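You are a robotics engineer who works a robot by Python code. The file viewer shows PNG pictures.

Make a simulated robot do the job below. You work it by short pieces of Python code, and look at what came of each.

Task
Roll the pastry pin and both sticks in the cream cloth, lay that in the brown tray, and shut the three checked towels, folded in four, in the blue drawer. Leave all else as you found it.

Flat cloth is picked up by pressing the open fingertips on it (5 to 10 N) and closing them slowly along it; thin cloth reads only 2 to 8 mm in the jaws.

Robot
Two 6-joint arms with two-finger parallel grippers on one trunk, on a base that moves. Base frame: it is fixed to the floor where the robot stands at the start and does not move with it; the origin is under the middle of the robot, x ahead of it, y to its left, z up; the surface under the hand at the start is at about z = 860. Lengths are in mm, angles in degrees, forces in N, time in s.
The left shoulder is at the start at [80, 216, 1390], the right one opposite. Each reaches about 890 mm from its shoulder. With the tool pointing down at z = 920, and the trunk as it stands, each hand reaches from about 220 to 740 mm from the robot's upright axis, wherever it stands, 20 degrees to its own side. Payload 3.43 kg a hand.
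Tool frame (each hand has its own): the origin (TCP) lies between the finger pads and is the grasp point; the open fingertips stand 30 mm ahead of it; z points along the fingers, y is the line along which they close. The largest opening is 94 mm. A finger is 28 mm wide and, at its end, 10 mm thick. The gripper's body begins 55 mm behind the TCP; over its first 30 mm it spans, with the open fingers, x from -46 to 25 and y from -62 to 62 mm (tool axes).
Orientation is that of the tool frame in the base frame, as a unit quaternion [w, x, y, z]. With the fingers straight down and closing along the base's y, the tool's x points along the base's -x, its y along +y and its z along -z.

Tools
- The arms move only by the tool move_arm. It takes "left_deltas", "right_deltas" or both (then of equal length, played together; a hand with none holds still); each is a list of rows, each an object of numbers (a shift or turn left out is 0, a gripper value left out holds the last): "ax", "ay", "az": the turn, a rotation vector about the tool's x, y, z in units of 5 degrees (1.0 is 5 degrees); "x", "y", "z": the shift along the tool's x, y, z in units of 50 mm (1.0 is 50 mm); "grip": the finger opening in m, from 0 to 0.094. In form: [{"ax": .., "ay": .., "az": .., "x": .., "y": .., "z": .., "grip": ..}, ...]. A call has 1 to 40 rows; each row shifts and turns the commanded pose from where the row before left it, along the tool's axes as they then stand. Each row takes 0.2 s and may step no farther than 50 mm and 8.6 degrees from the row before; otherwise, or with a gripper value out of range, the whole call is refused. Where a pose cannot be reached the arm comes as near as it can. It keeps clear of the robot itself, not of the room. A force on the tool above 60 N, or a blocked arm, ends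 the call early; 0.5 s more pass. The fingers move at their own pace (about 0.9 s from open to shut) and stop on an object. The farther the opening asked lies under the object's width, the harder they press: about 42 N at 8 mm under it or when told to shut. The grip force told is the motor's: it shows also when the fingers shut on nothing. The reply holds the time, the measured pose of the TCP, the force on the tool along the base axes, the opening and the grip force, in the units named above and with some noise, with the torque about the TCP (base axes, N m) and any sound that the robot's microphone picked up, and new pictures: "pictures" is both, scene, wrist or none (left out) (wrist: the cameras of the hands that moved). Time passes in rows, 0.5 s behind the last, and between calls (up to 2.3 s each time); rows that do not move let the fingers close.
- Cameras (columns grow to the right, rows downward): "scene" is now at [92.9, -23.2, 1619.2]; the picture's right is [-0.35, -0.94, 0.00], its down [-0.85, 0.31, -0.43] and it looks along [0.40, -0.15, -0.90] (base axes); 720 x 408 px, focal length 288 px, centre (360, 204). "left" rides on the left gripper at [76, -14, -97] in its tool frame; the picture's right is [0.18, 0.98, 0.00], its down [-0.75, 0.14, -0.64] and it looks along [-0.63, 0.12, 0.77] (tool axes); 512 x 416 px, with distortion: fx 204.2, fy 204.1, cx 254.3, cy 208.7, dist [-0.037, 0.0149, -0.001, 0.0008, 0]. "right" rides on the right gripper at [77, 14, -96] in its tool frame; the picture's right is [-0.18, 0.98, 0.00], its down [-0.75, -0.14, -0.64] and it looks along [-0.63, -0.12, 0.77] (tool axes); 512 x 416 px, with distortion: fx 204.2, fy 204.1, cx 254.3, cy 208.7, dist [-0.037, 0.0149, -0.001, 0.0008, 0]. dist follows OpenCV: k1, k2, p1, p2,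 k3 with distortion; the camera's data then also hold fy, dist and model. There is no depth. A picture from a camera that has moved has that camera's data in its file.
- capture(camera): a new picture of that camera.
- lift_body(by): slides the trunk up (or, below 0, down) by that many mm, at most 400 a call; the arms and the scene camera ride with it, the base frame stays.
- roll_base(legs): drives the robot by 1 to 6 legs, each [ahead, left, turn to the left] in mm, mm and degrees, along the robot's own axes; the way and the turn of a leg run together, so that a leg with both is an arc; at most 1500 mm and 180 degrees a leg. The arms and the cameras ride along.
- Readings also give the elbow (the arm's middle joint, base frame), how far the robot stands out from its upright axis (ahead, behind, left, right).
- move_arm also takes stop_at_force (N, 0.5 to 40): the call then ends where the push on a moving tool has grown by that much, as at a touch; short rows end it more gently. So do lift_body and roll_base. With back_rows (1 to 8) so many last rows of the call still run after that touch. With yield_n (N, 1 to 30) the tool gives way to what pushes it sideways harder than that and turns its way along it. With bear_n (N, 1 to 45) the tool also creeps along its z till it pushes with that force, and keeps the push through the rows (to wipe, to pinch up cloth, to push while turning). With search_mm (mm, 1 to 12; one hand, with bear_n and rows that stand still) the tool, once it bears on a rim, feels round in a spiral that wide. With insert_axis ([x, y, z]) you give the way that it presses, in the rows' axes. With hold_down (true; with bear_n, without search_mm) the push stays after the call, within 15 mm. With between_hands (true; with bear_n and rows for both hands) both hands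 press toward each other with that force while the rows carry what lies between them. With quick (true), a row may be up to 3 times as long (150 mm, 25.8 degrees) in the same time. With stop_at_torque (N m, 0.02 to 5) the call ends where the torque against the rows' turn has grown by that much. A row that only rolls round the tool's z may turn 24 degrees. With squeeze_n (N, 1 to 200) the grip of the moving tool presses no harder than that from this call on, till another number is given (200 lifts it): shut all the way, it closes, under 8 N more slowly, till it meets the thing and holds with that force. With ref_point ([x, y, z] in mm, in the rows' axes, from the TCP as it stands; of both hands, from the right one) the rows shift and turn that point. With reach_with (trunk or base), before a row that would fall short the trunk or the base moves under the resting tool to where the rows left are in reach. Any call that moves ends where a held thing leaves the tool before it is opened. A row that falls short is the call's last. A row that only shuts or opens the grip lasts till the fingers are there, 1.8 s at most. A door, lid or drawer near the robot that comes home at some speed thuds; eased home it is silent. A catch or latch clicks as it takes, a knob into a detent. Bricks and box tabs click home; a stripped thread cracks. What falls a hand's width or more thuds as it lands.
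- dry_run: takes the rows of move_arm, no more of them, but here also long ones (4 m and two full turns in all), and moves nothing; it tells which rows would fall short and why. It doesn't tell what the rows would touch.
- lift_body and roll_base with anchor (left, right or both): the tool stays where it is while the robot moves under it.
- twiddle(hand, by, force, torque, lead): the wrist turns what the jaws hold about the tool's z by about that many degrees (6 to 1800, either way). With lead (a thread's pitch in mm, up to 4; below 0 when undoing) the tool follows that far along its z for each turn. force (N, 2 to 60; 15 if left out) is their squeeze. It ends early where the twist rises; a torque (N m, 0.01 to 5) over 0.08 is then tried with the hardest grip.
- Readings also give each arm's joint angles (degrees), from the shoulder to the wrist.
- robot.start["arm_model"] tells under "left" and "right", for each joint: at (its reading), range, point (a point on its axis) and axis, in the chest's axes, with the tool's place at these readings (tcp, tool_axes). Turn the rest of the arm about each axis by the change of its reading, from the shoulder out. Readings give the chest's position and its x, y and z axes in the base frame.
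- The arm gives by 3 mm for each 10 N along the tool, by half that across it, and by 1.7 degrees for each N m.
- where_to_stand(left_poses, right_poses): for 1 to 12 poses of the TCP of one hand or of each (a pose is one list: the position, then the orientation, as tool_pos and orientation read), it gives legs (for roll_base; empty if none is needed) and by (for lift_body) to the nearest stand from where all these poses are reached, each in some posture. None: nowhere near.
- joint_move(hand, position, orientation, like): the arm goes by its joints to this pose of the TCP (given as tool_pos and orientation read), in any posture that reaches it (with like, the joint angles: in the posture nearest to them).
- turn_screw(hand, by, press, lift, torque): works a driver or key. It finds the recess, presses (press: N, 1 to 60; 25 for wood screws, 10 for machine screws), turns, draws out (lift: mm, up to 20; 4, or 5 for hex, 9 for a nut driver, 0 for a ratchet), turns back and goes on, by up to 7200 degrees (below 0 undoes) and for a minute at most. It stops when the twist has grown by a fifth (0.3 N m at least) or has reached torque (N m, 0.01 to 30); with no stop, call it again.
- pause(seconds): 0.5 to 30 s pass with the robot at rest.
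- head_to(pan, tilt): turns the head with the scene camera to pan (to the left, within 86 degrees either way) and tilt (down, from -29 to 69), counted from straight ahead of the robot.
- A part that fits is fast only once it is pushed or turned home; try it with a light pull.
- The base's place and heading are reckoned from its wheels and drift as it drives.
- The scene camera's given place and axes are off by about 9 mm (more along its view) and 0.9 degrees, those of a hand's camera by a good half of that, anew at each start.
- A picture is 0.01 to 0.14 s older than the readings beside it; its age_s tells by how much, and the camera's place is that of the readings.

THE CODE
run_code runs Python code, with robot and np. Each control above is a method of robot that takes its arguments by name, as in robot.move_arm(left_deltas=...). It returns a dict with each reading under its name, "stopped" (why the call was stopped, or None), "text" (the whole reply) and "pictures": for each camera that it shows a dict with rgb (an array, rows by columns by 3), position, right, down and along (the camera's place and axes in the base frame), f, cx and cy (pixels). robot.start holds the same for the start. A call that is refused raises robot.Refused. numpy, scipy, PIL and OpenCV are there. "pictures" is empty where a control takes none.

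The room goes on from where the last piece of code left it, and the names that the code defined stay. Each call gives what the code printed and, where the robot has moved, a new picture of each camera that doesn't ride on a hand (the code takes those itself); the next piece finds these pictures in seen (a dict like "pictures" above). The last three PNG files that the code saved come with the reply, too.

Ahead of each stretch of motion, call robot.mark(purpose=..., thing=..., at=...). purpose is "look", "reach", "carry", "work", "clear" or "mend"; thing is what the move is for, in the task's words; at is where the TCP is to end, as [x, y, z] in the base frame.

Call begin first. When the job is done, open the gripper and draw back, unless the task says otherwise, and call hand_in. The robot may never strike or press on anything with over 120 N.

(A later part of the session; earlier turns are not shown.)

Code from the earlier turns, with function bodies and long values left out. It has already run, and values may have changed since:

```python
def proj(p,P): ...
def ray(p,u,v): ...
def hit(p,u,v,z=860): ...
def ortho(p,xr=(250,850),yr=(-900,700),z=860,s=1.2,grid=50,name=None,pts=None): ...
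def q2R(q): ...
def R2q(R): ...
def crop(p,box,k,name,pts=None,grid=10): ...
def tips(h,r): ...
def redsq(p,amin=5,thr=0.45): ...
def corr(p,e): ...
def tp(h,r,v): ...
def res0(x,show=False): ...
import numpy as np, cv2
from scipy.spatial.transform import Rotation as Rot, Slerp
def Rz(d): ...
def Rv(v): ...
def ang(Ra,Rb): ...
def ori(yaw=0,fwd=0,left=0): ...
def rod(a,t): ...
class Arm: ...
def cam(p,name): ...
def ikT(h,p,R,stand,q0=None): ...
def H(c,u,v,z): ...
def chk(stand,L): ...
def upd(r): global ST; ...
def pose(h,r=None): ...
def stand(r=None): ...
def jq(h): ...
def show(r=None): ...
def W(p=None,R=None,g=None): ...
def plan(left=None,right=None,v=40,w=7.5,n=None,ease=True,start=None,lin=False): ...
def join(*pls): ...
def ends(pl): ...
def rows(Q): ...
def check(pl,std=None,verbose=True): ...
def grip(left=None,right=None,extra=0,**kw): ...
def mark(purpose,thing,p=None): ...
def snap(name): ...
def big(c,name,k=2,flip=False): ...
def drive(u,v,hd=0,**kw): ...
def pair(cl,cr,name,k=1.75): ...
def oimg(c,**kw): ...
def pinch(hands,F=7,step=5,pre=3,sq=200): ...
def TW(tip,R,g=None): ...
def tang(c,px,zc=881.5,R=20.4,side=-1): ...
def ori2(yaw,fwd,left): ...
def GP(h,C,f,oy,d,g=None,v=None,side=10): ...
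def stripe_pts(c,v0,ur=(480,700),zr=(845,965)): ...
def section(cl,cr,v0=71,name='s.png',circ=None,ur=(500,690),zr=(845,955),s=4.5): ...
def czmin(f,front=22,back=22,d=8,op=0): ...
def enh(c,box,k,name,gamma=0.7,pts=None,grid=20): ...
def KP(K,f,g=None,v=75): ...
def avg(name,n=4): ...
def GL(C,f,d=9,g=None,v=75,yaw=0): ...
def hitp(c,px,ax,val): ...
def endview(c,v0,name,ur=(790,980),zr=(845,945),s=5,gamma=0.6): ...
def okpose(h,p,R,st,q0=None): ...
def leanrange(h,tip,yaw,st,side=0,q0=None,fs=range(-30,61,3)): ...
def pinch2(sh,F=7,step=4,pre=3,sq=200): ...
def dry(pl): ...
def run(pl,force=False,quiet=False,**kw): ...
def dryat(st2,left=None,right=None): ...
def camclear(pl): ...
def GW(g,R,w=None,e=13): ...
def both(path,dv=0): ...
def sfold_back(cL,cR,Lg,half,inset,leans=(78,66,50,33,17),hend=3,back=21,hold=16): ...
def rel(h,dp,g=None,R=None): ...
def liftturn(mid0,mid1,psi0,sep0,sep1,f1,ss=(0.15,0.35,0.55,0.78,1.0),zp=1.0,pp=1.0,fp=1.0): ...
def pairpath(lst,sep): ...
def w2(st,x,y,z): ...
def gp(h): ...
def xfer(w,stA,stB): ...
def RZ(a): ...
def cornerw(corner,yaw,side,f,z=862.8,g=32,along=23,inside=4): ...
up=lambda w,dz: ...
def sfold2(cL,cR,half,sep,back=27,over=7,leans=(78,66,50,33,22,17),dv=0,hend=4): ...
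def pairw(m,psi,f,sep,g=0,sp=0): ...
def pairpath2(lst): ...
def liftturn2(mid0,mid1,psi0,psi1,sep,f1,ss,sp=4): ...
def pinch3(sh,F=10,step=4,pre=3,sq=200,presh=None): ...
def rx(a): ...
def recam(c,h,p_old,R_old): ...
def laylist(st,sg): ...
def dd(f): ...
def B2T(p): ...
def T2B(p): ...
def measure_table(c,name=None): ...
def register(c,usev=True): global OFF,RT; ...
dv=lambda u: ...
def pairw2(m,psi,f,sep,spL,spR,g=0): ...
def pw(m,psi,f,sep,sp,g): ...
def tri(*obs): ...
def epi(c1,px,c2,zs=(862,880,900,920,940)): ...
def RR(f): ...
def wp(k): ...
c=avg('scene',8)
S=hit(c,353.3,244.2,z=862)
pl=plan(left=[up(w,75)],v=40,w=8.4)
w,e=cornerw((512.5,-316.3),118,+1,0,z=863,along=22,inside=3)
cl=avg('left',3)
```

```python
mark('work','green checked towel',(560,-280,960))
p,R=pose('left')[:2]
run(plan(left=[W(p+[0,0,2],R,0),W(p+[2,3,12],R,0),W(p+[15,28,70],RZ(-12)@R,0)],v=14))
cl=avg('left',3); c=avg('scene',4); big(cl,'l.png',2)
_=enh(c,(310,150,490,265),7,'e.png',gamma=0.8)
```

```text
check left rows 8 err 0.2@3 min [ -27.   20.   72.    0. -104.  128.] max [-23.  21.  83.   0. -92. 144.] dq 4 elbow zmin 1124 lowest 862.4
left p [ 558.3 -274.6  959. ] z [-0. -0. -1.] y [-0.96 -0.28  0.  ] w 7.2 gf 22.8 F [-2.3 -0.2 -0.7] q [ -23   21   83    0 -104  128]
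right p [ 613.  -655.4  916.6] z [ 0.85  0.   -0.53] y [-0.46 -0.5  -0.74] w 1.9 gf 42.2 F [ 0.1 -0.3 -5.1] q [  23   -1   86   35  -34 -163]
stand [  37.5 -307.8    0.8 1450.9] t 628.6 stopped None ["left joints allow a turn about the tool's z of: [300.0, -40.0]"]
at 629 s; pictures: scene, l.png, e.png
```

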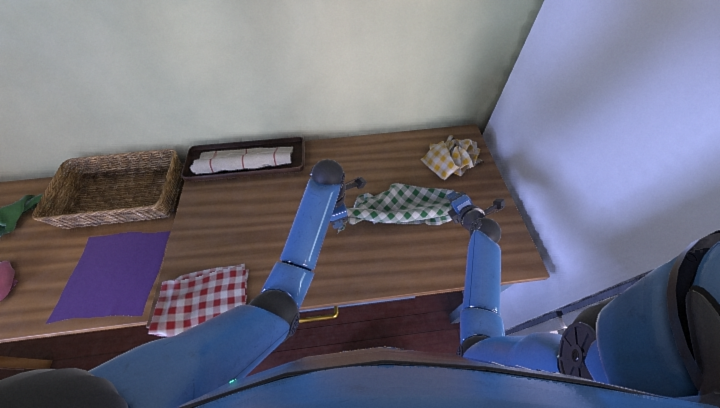

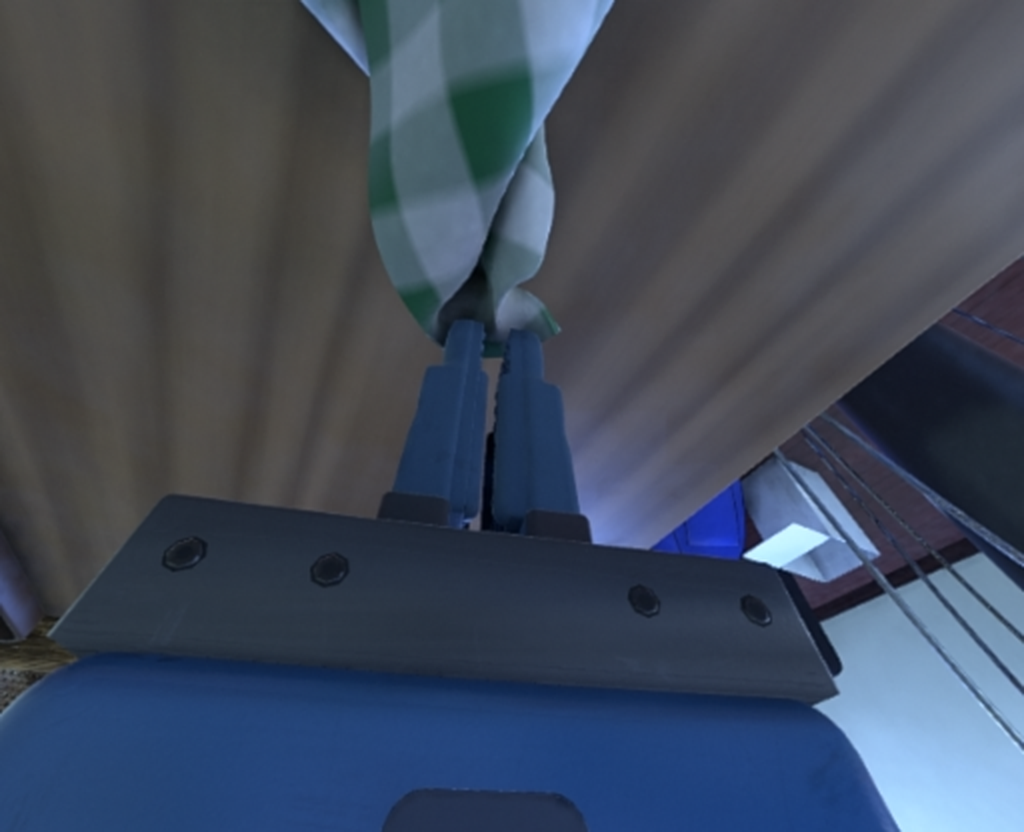

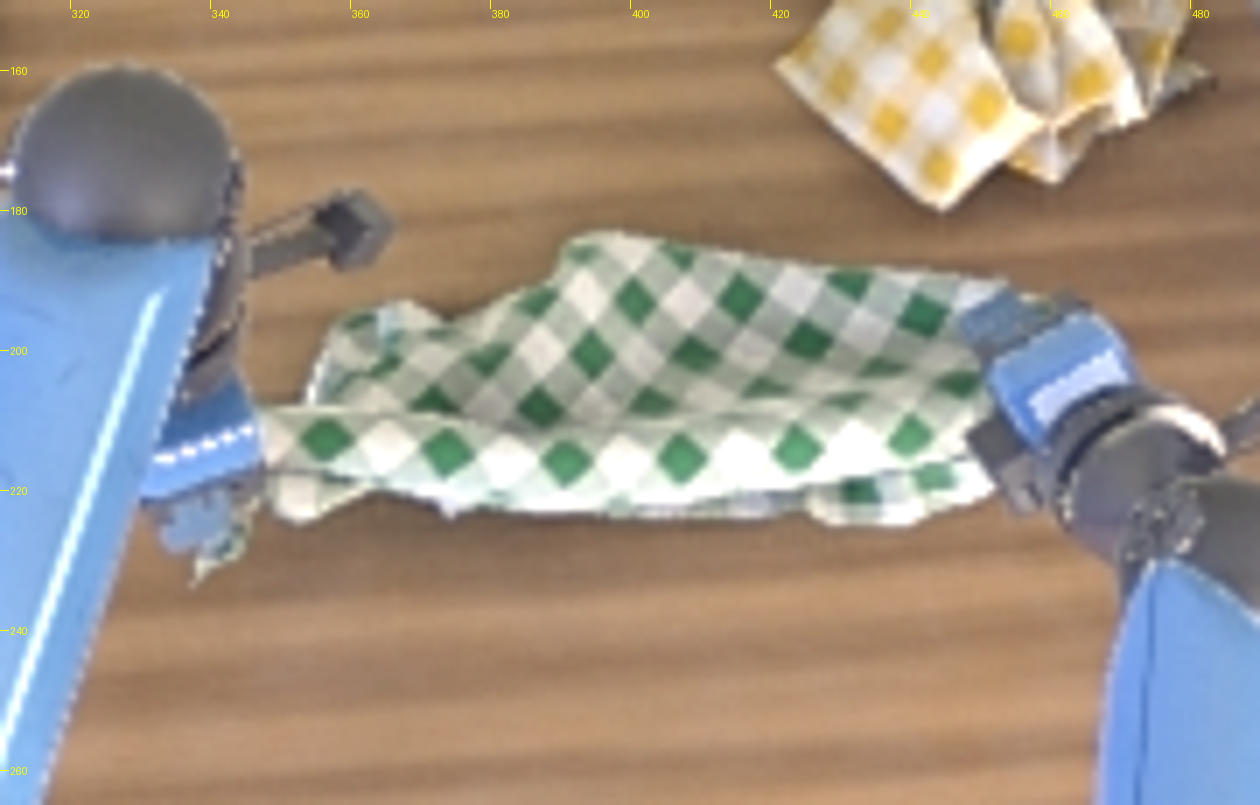

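```python
def LR(yaw,f): # lean toward +u after yawing
    return Rot.from_euler('y',-f,degrees=True).as_matrix()@RZ(yaw)@ori(0,0)
print(np.round(LR(0,30),2),np.round(ori(0,30),2))
Rr=pose('right')[1]
mark('work','green checked towel',(650,-200,1170))
L=[TW((600,-240,1020),LR(88,10),0),TW((660,-200,1160),LR(65,28),0)]
Rw=[TW((645,-650,1000),Rr,0),TW((660,-640,1160),Rr,0)]
pl=plan(left=L,right=Rw,v=30)
run(pl,stop_at_force=None) if False else run(pl)
c=avg('scene',4); big(c,'s.png',2)
cl=avg('left',2); cr=avg('right',2); pair(cl,cr,'p.png')
```

```text
[[-0.87  0.    0.5 ]
 [ 0.    1.    0.  ]
 [-0.5   0.   -0.87]] [[-0.87  0.    0.5 ]
 [ 0.    1.    0.  ]
 [-0.5   0.   -0.87]]
 check left rows 11 err 0.2@11 min [ -23.   21.   83.   -7. -111.   75.] max [ -15.   30.  109.    0. -104.  128.] dq 6 elbow zmin 1125 lowest 929.0
 check right rows 11 err 0.0@3 min [  20.   -1.   86.   17.  -76. -163.] max [  23.   10.  122.   35.  -34. -134.] dq 5 elbow zmin 1088 lowest 880.6
left p [ 637.2 -206.5 1161.8] z [ 0.41 -0.   -0.91] y [-0.85  0.36 -0.39] w 0.0 gf 32.1 F [ 1.2 -0.6 -1.6] q [ -16   28  107   -6 -112   80]
right p [ 631.2 -642.7 1145.1] z [ 0.85  0.   -0.53] y [-0.46 -0.5  -0.74] w 1.9 gf 42.3 F [ 1.1  0.5 -6.4] q [  20    7  120   18  -71 -137]
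stand [  37.7 -307.6    0.8 1450.9] t 630.9 stopped stopped in row 10 (left hand): the held thing left the tool; the commanded pose is now the measured one ["left joints allow a turn about the tool's z of: [250.0, -90.0]", "right joints allow a turn about the tool's z of: [300.0, -30.0]", 'stopped in row 10 (left hand): the held thing left the tool; the commanded pose is now the measured one']
at 632 s; pictures: scene, s.png, p.png
```

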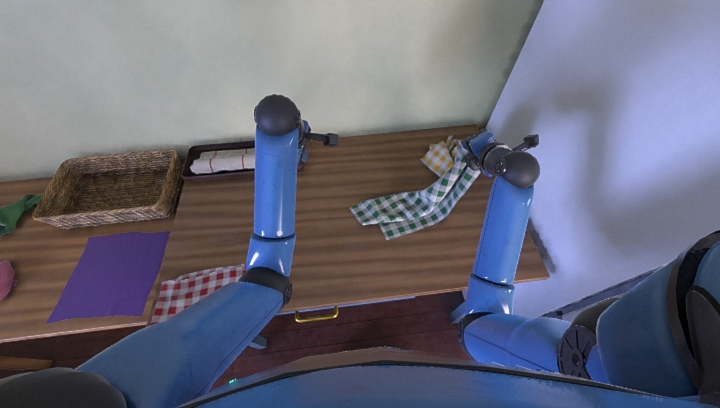

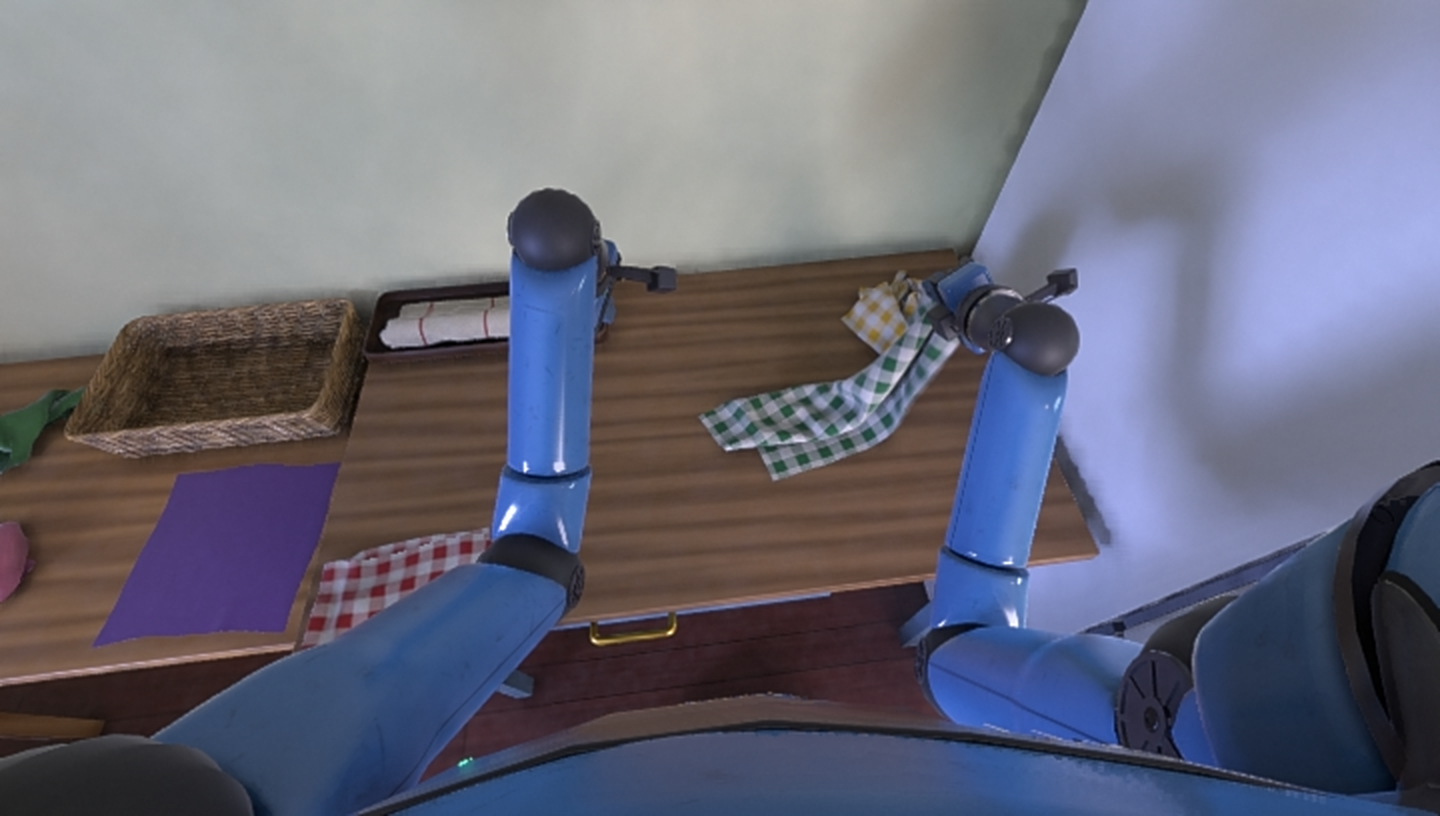

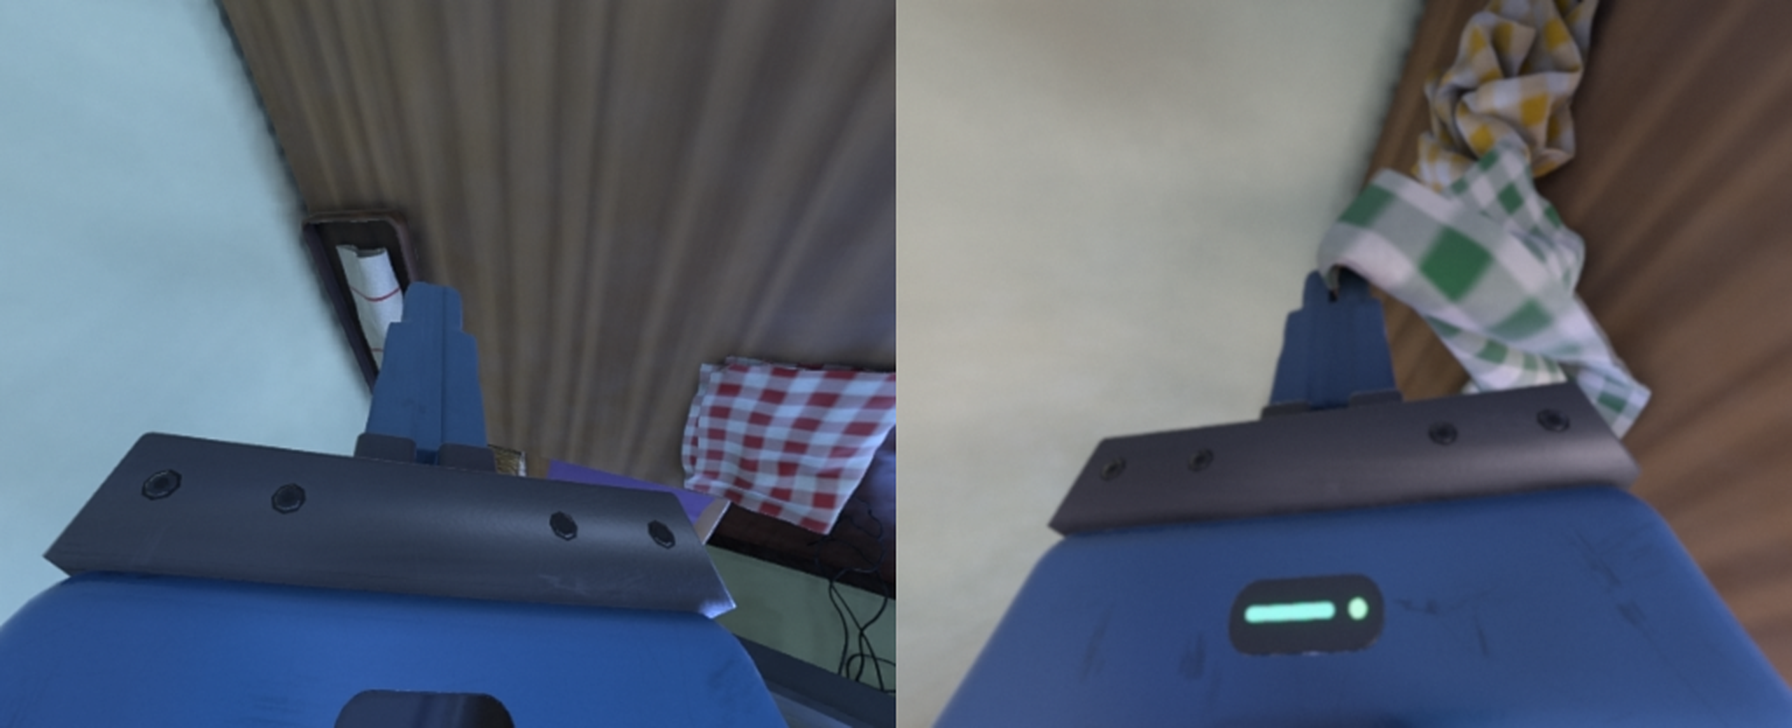

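```python
c=avg('scene',8)
_=enh(c,(335,135,495,255),8,'e.png',gamma=0.8)
_=ortho(c,(480,780),(-720,-270),z=863,name='o.png',s=3.0,grid=50)
cl=avg('left',3); big(cl,'l.png',2)
```

```text
at 633 s; pictures: e.png, o.png, l.png
```

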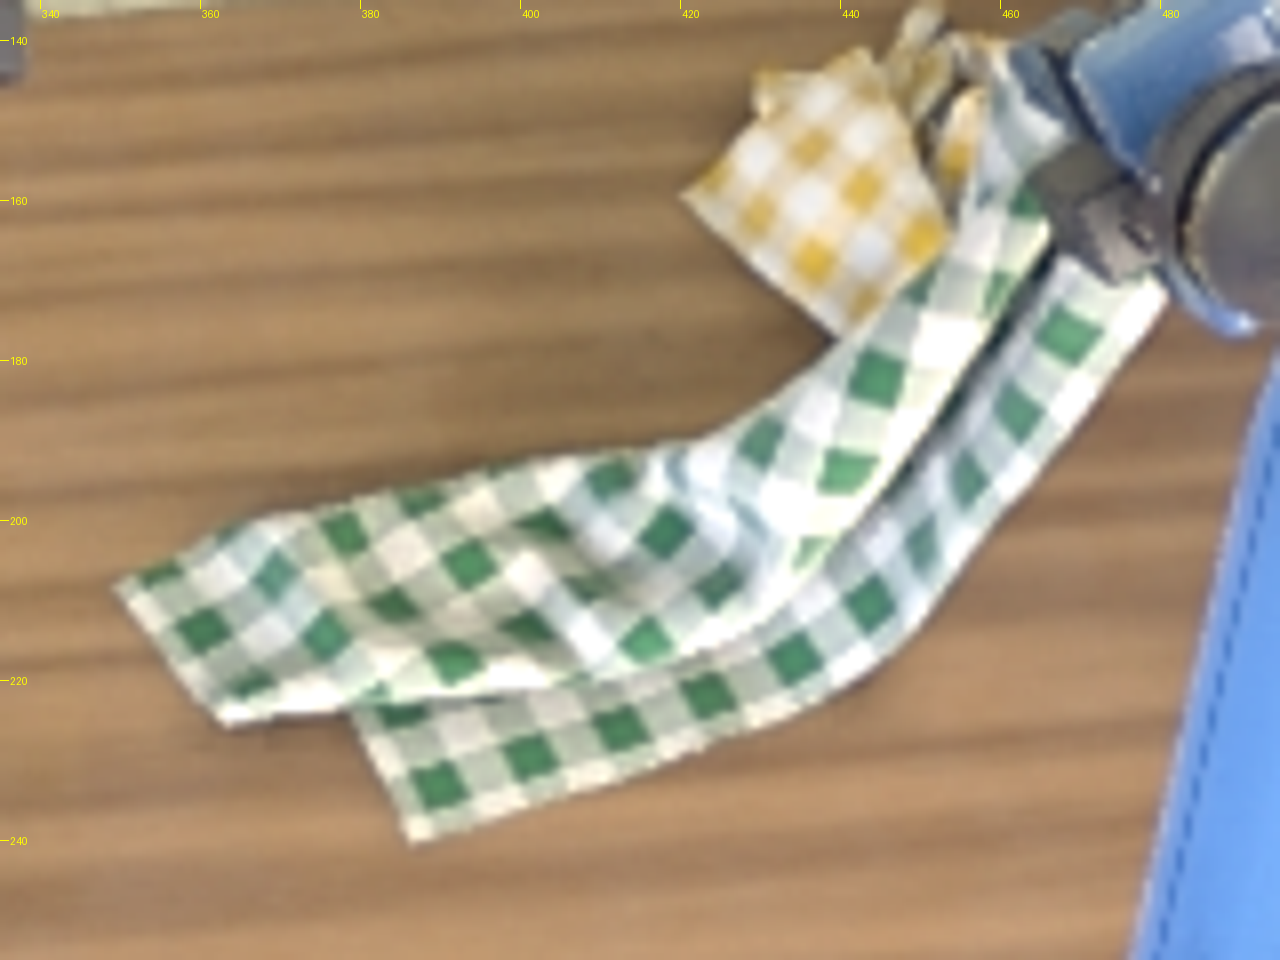

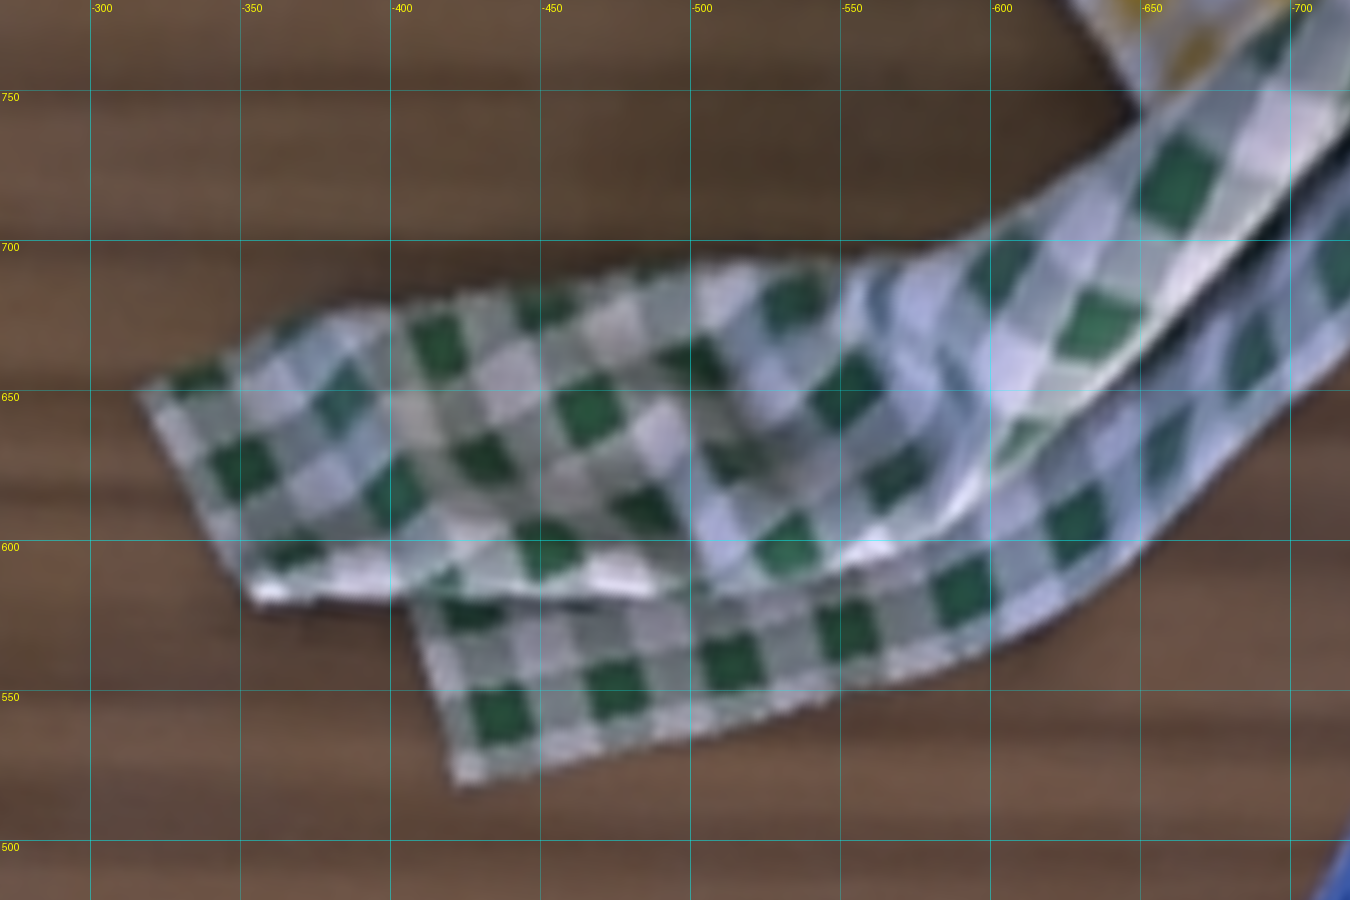

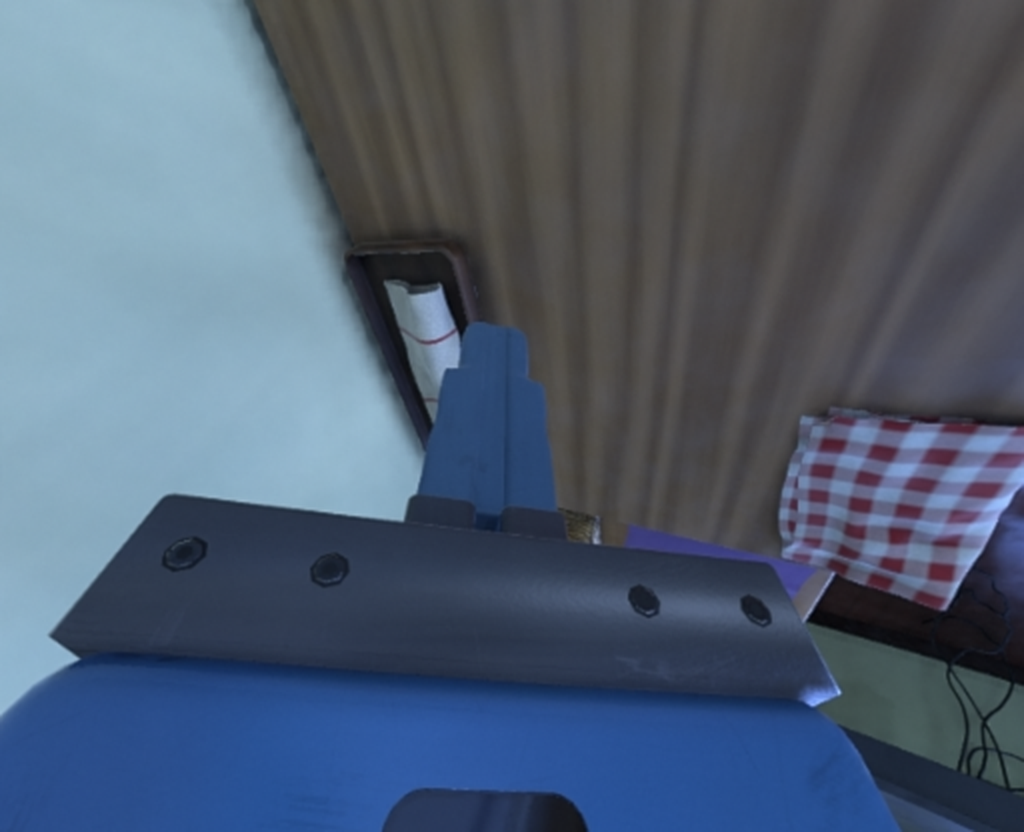

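```python
Sg=np.array([650,-317.]); Rg=np.array([518,-422.])
wS,eS=cornerw(Sg,118,-1,0,z=863,along=24)
mark('mend','green checked towel',wS[0])
Rw=[TW((610,-680,1030),LR(120,48),0),TW((520,-705,915),LR(120,30),0)]
L=[TW((560,-140,1070),LR(80,10),32),TW((500,-110,1000),LR(85,0),32)]
pl=plan(left=L,right=Rw,v=35)
run(pl,quiet=False)
```

```text
Traceback (most recent call last):
  File "code226", line 8, in <module>
    run(pl,quiet=False)
    ~~~^^^^^^^^^^^^^^^^
  File "code95", line 6, in run
    raise RuntimeError('dry: '+d['text'][:700])
RuntimeError: dry: left hand would fall short: row 2, 3, 4, 5 (row 2: joint 5 at its end (1 is at the shoulder); short by 11.0 mm and 2.0 degrees; the last pose is in reach with the trunk moved by 50.0 mm; with reach_with the robot looks for a place from which the rows are in reach)
at 633 s; pictures: scene
```

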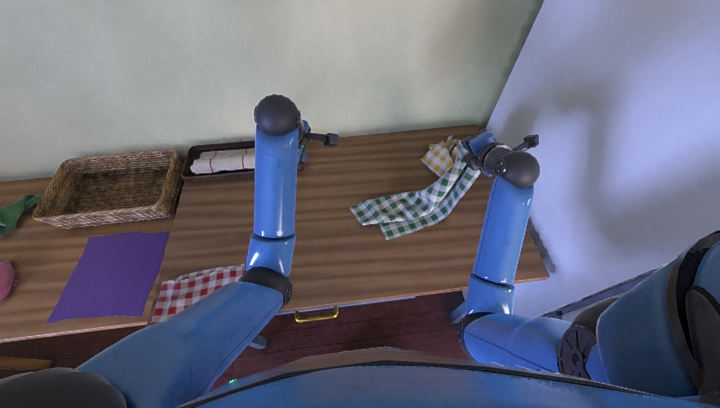

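```python
L=[TW((570,-150,1070),LR(75,22),32),TW((500,-120,980),LR(85,10),32)]
pl=plan(left=L,right=Rw,v=35)
run(pl,quiet=True)
Rr=pose('right')[1]
pl=plan(right=[rel('right',(0,0,0),32),rel('right',(0,0,2),32),TW((540,-690,975),LR(120,22),32),TW((610,-500,990),LR(119,8),32),up(wS,80)],v=38)
run(pl)
cr=avg('right',4); big(cr,'r.png',2)
_=ortho(cr,(540,740),(-460,-260),z=862,name='o.png',s=5,grid=20)
```

```text
check right rows 15 err 0.0@3 min [ -20.   -3.   66.   -1. -107. -153.] max [ 34.  32. 110.  16. -77. -98.] dq 10 elbow zmin 1087 lowest 900.4
left p [ 494.1 -120.  1009.6] z [ 0.17  0.   -0.98] y [-0.98  0.09 -0.17] w 30.7 gf 0.0 F [-0.8  0.9 -3.2] q [  -6    2  117   -1 -109   89]
right p [ 629.  -330.1  972.6] z [ 0. -0. -1.] y [-0.88 -0.48 -0.  ] w 31.7 gf 0.2 F [ 0.9  0.5 -0.7] q [-20  32  67   0 -99 -98]
stand [  37.5 -307.6    0.8 1450.9] t 639.7 stopped None ["right joints allow a turn about the tool's z of: [270.0, -70.0]"]
at 640 s; pictures: scene, r.png, o.png
```

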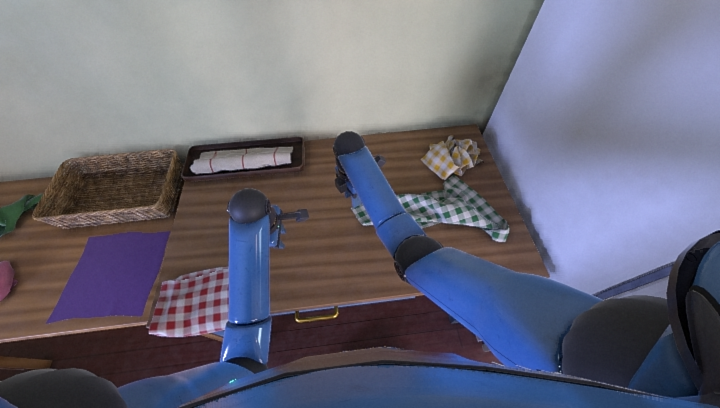

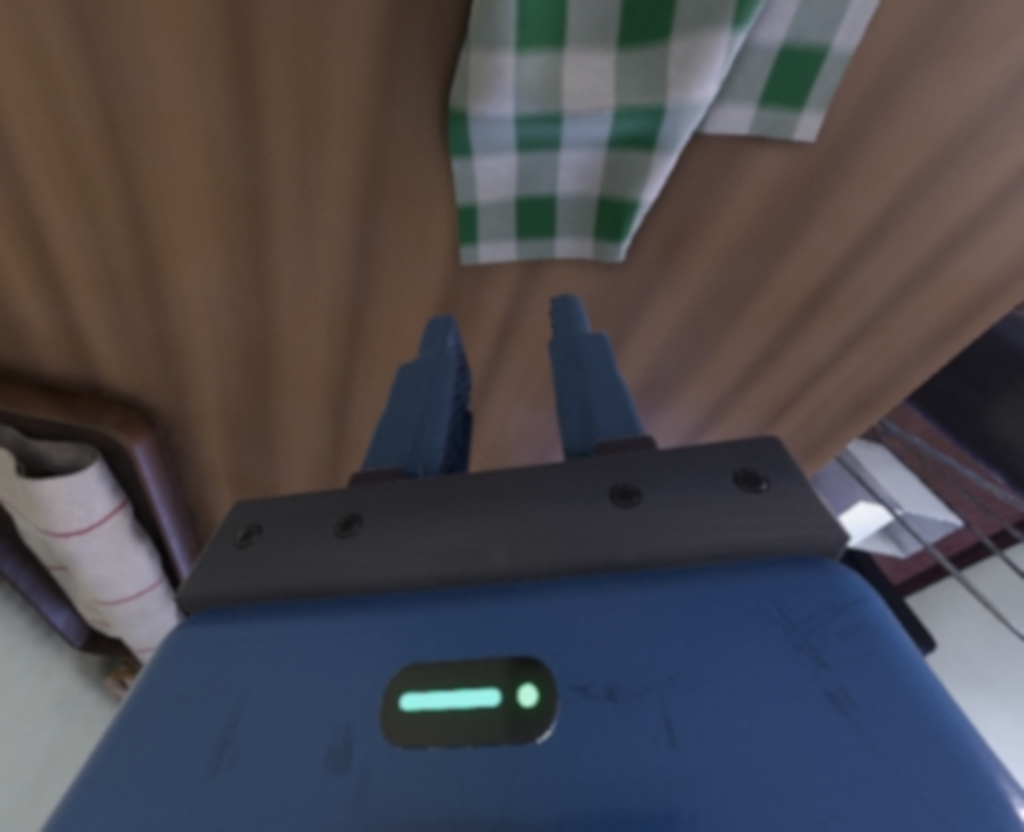

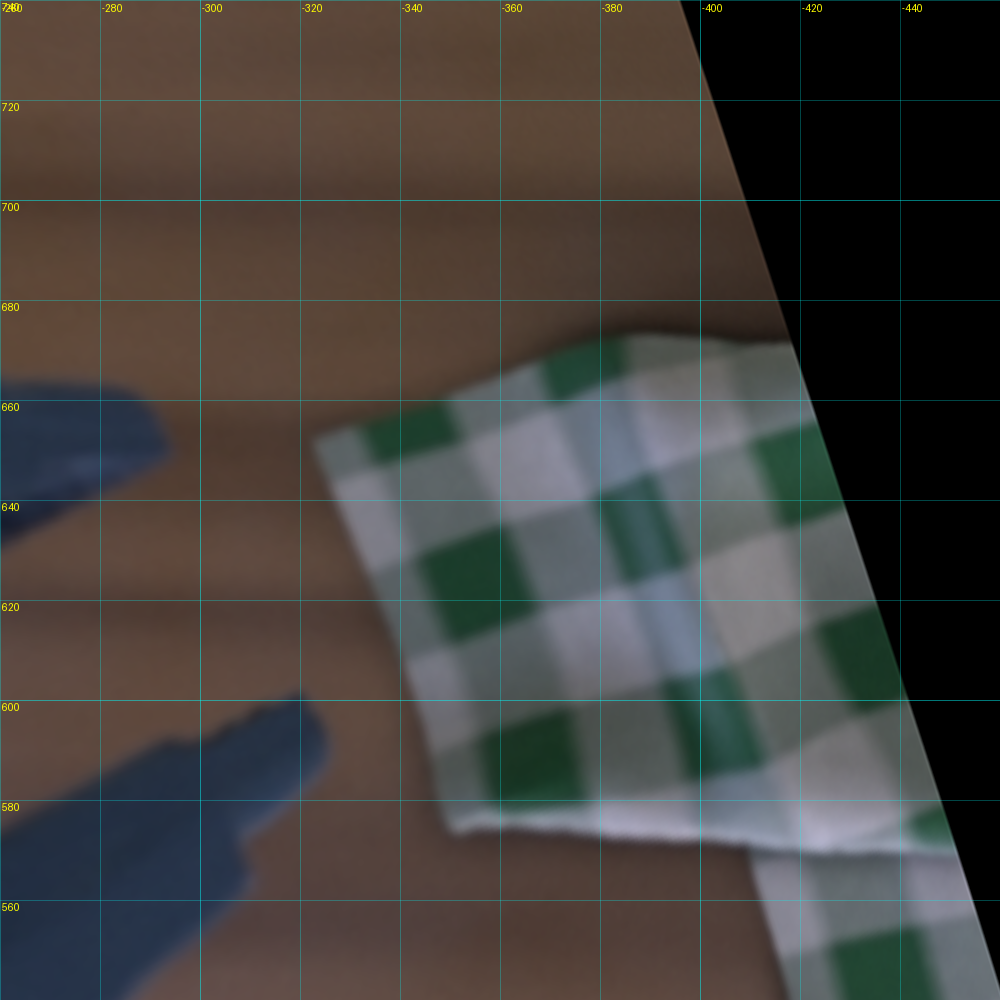

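```python
wS,eS=cornerw((651.5,-321),113,-1,0,z=863,along=24,inside=3)
mark('reach','green checked towel',wS[0])
run(plan(right=[up(wS,25),wS],v=22),quiet=True)
pinch3({'right':12*eS},F=8)
cr=avg('right',3); big(cr,'r.png',2)
_=ortho(cr,(460,700),(-520,-280),z=862,name='o.png',s=4,grid=20)
```

```text
left p [ 493.5 -119.9 1009.9] z [ 0.17  0.   -0.98] y [-0.98  0.09 -0.17] w 30.7 gf 0.1 F [-1.7  0.9 -3.1] q [  -6    2  117   -1 -109   89]
right p [ 621.6 -337.8  891.6] z [ 0. -0. -1.] y [-0.92 -0.39 -0.  ] w 1.9 gf 7.5 F [2.  2.7 8.5] q [-19  32  53   0 -85 -92]
stand [  36.7 -307.4    0.8 1450.9] t 643.8 stopped None ["right joints allow a turn about the tool's z of: [260.0, -80.0]"]
at 644 s; pictures: scene, r.png, o.png
```

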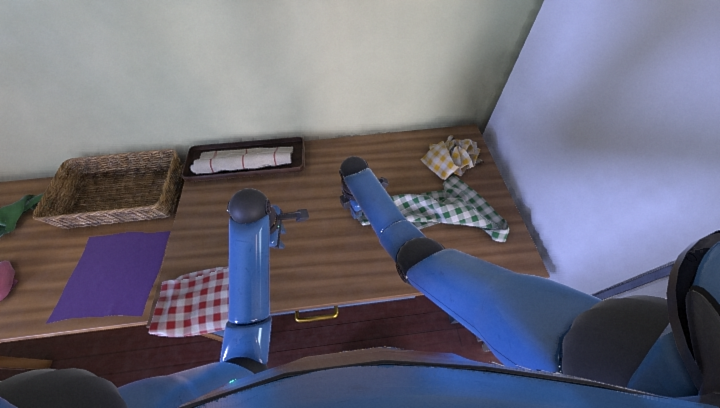

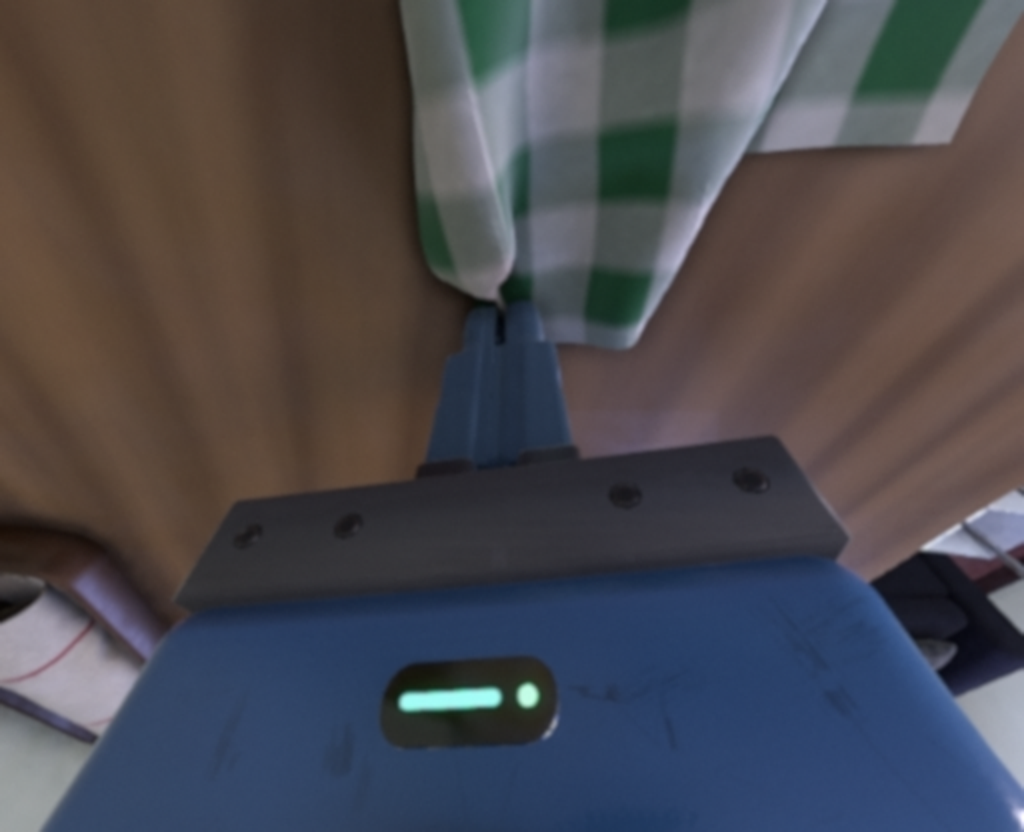

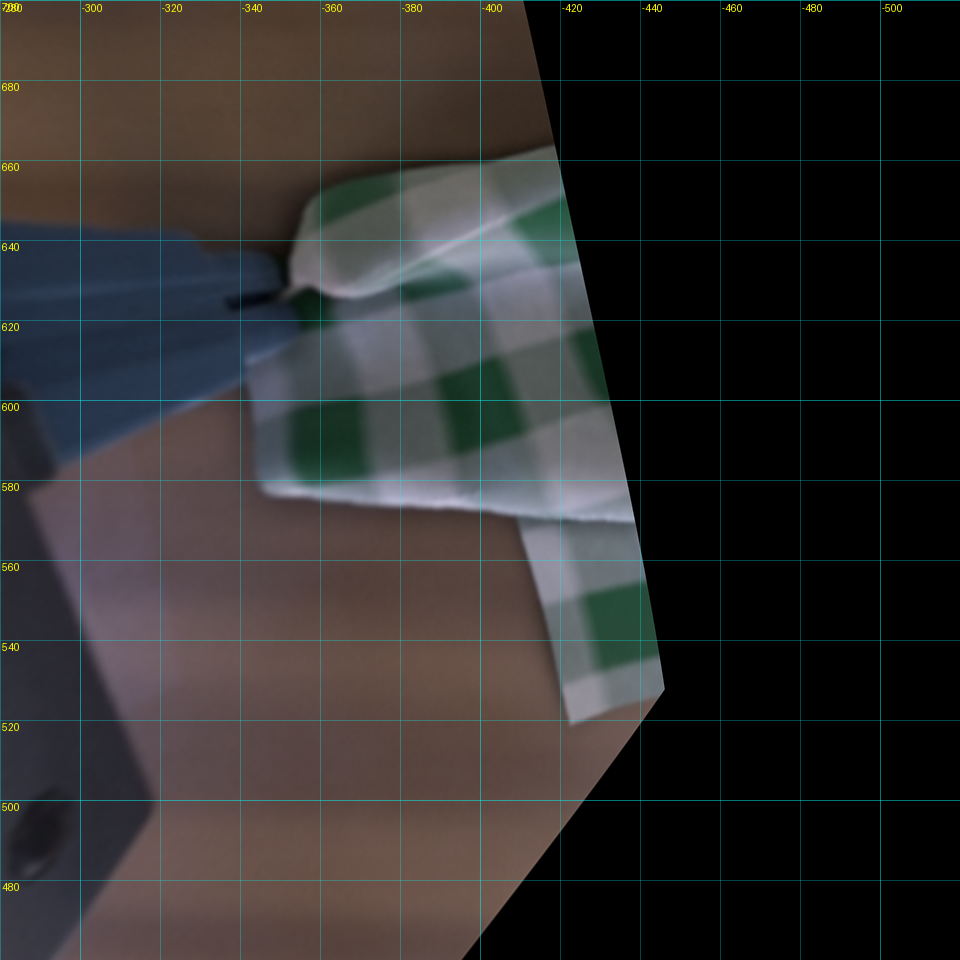

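```python
wR,eR=cornerw((519,-422),105,+1,0,z=863,along=24,inside=3)
mark('reach','green checked towel',wR[0])
p,R=pose('right')[:2]
Rw=[W(p+[0,0,12],R,0),TW((655,-385,935),LR(100,5),0),TW((690,-500,945),LR(72,12),0),TW((690,-580,925),LR(55,15),0)]
run(plan(right=Rw,left=[TW((500,-130,975),LR(88,9),32),TW((520,-260,955),LR(98,4),32)],v=30))
c=avg('scene',4)
_=enh(c,(335,135,535,275),6.5,'e.png',gamma=0.8)
```

```text
check left rows 12 err 0.2@2 min [ -24.    2.   99.   -2. -109.   89.] max [  -6.   13.  117.   -1. -108.  121.] dq 4 elbow zmin 1090 lowest 953.1
 check right rows 12 err 0.2@12 min [-19.  26.  53.  -1. -94. -92.] max [  7.  32.  74.   2. -83. -61.] dq 5 elbow zmin 1142 lowest 861.5
left p [ 519.2 -260.   985.8] z [ 0.07 -0.   -1.  ] y [-0.99 -0.14 -0.07] w 30.7 gf 0.0 F [ 0.4 -0.  -1.1] q [ -24   13   99   -2 -108  121]
right p [ 680.2 -581.4  948.7] z [ 0.25  0.   -0.97] y [-0.79  0.57 -0.2 ] w 1.9 gf 6.6 F [ 0.3  2.  -2.8] q [  7  26  72   2 -83 -62]
stand [  37.6 -307.6    0.8 1450.9] t 646.8 stopped None ["left joints allow a turn about the tool's z of: [290.0, -50.0]", "right joints allow a turn about the tool's z of: [230.0, -110.0]"]
at 647 s; pictures: scene, e.png
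```

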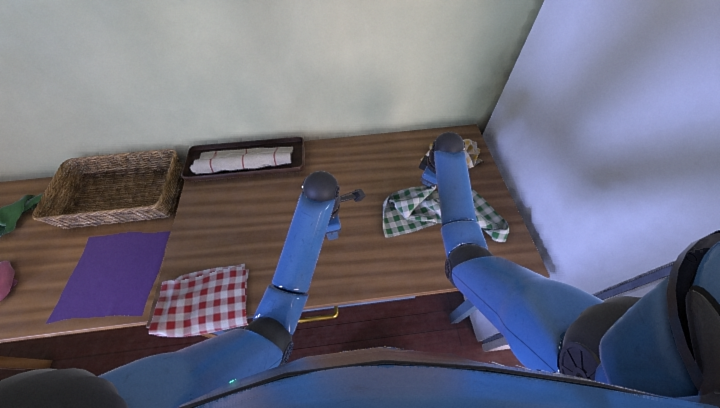

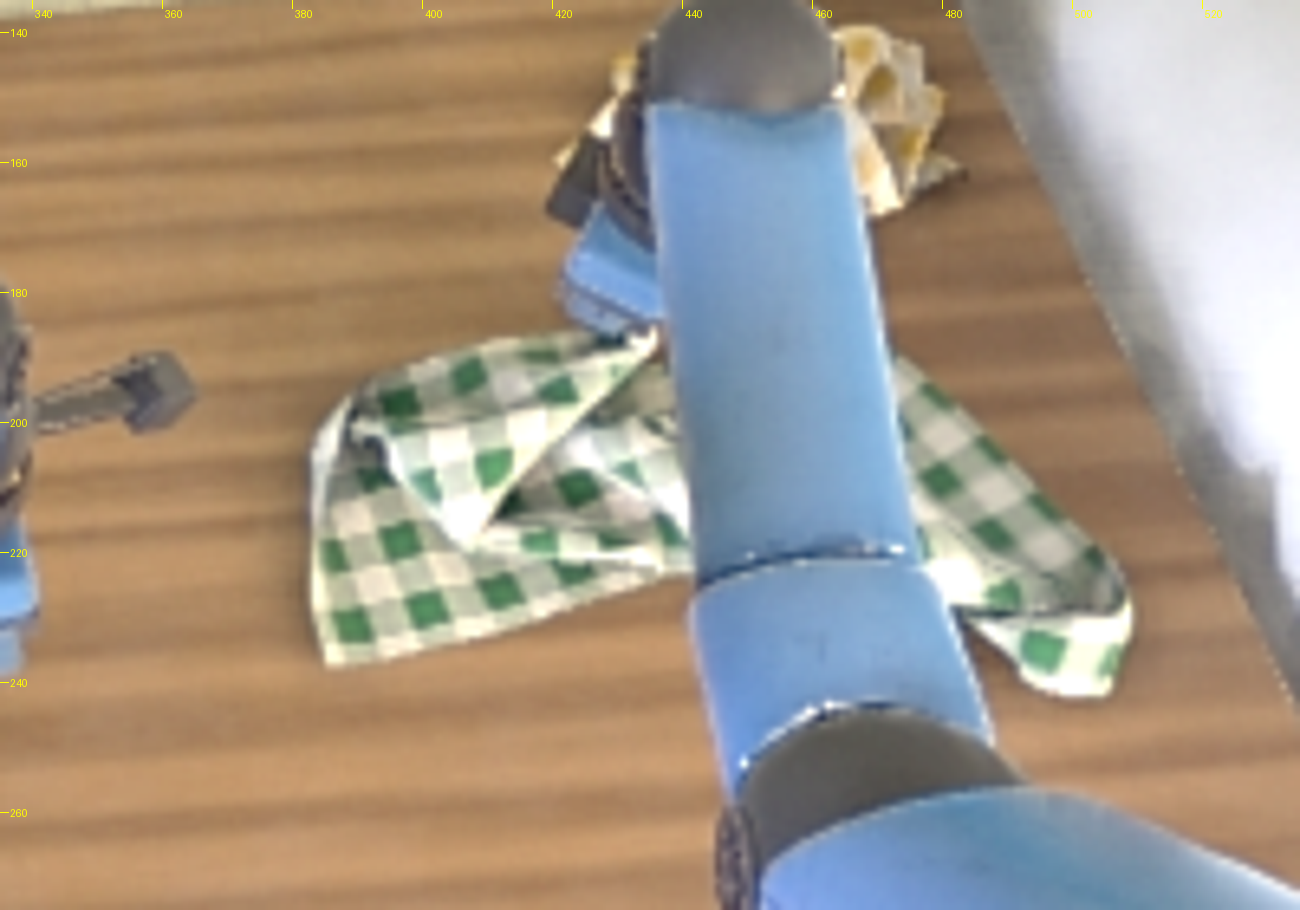

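```python
Rc=hit(c,385.2,237.5,z=862); print(Rc)
wR,eR=cornerw(Rc[:2],98,+1,0,z=863,along=24,inside=3)
run(plan(left=[up(wR,70)],v=35))
cl=avg('left',4); big(cl,'l.png',2)
_=ortho(cl,(470,670),(-540,-340),z=862,name='o.png',s=5,grid=20)
```

```text
[ 529.00953113 -419.97255353  862.        ]
 check left rows 7 err 0.0@6 min [ -38.   13.   64.   -2. -108.  121.] max [-24.  33.  99.   0. -97. 135.] dq 7 elbow zmin 1106 lowest 933.0
left p [ 553.4 -419.9  962.8] z [-0. -0. -1.] y [-0.99 -0.14  0.  ] w 30.7 gf 0.0 F [-0.3  0.  -2.4] q [-38  33  64   0 -97 135]
right p [ 680.3 -581.3  948.8] z [ 0.25  0.   -0.97] y [-0.79  0.57 -0.21] w 1.9 gf 7.0 F [ 0.4  1.9 -2.8] q [  7  26  72   2 -83 -62]
stand [  37.7 -308.1    0.8 1450.9] t 649.1 stopped None ["left joints allow a turn about the tool's z of: [300.0, -30.0]"]
at 649 s; pictures: scene, l.png, o.png
```

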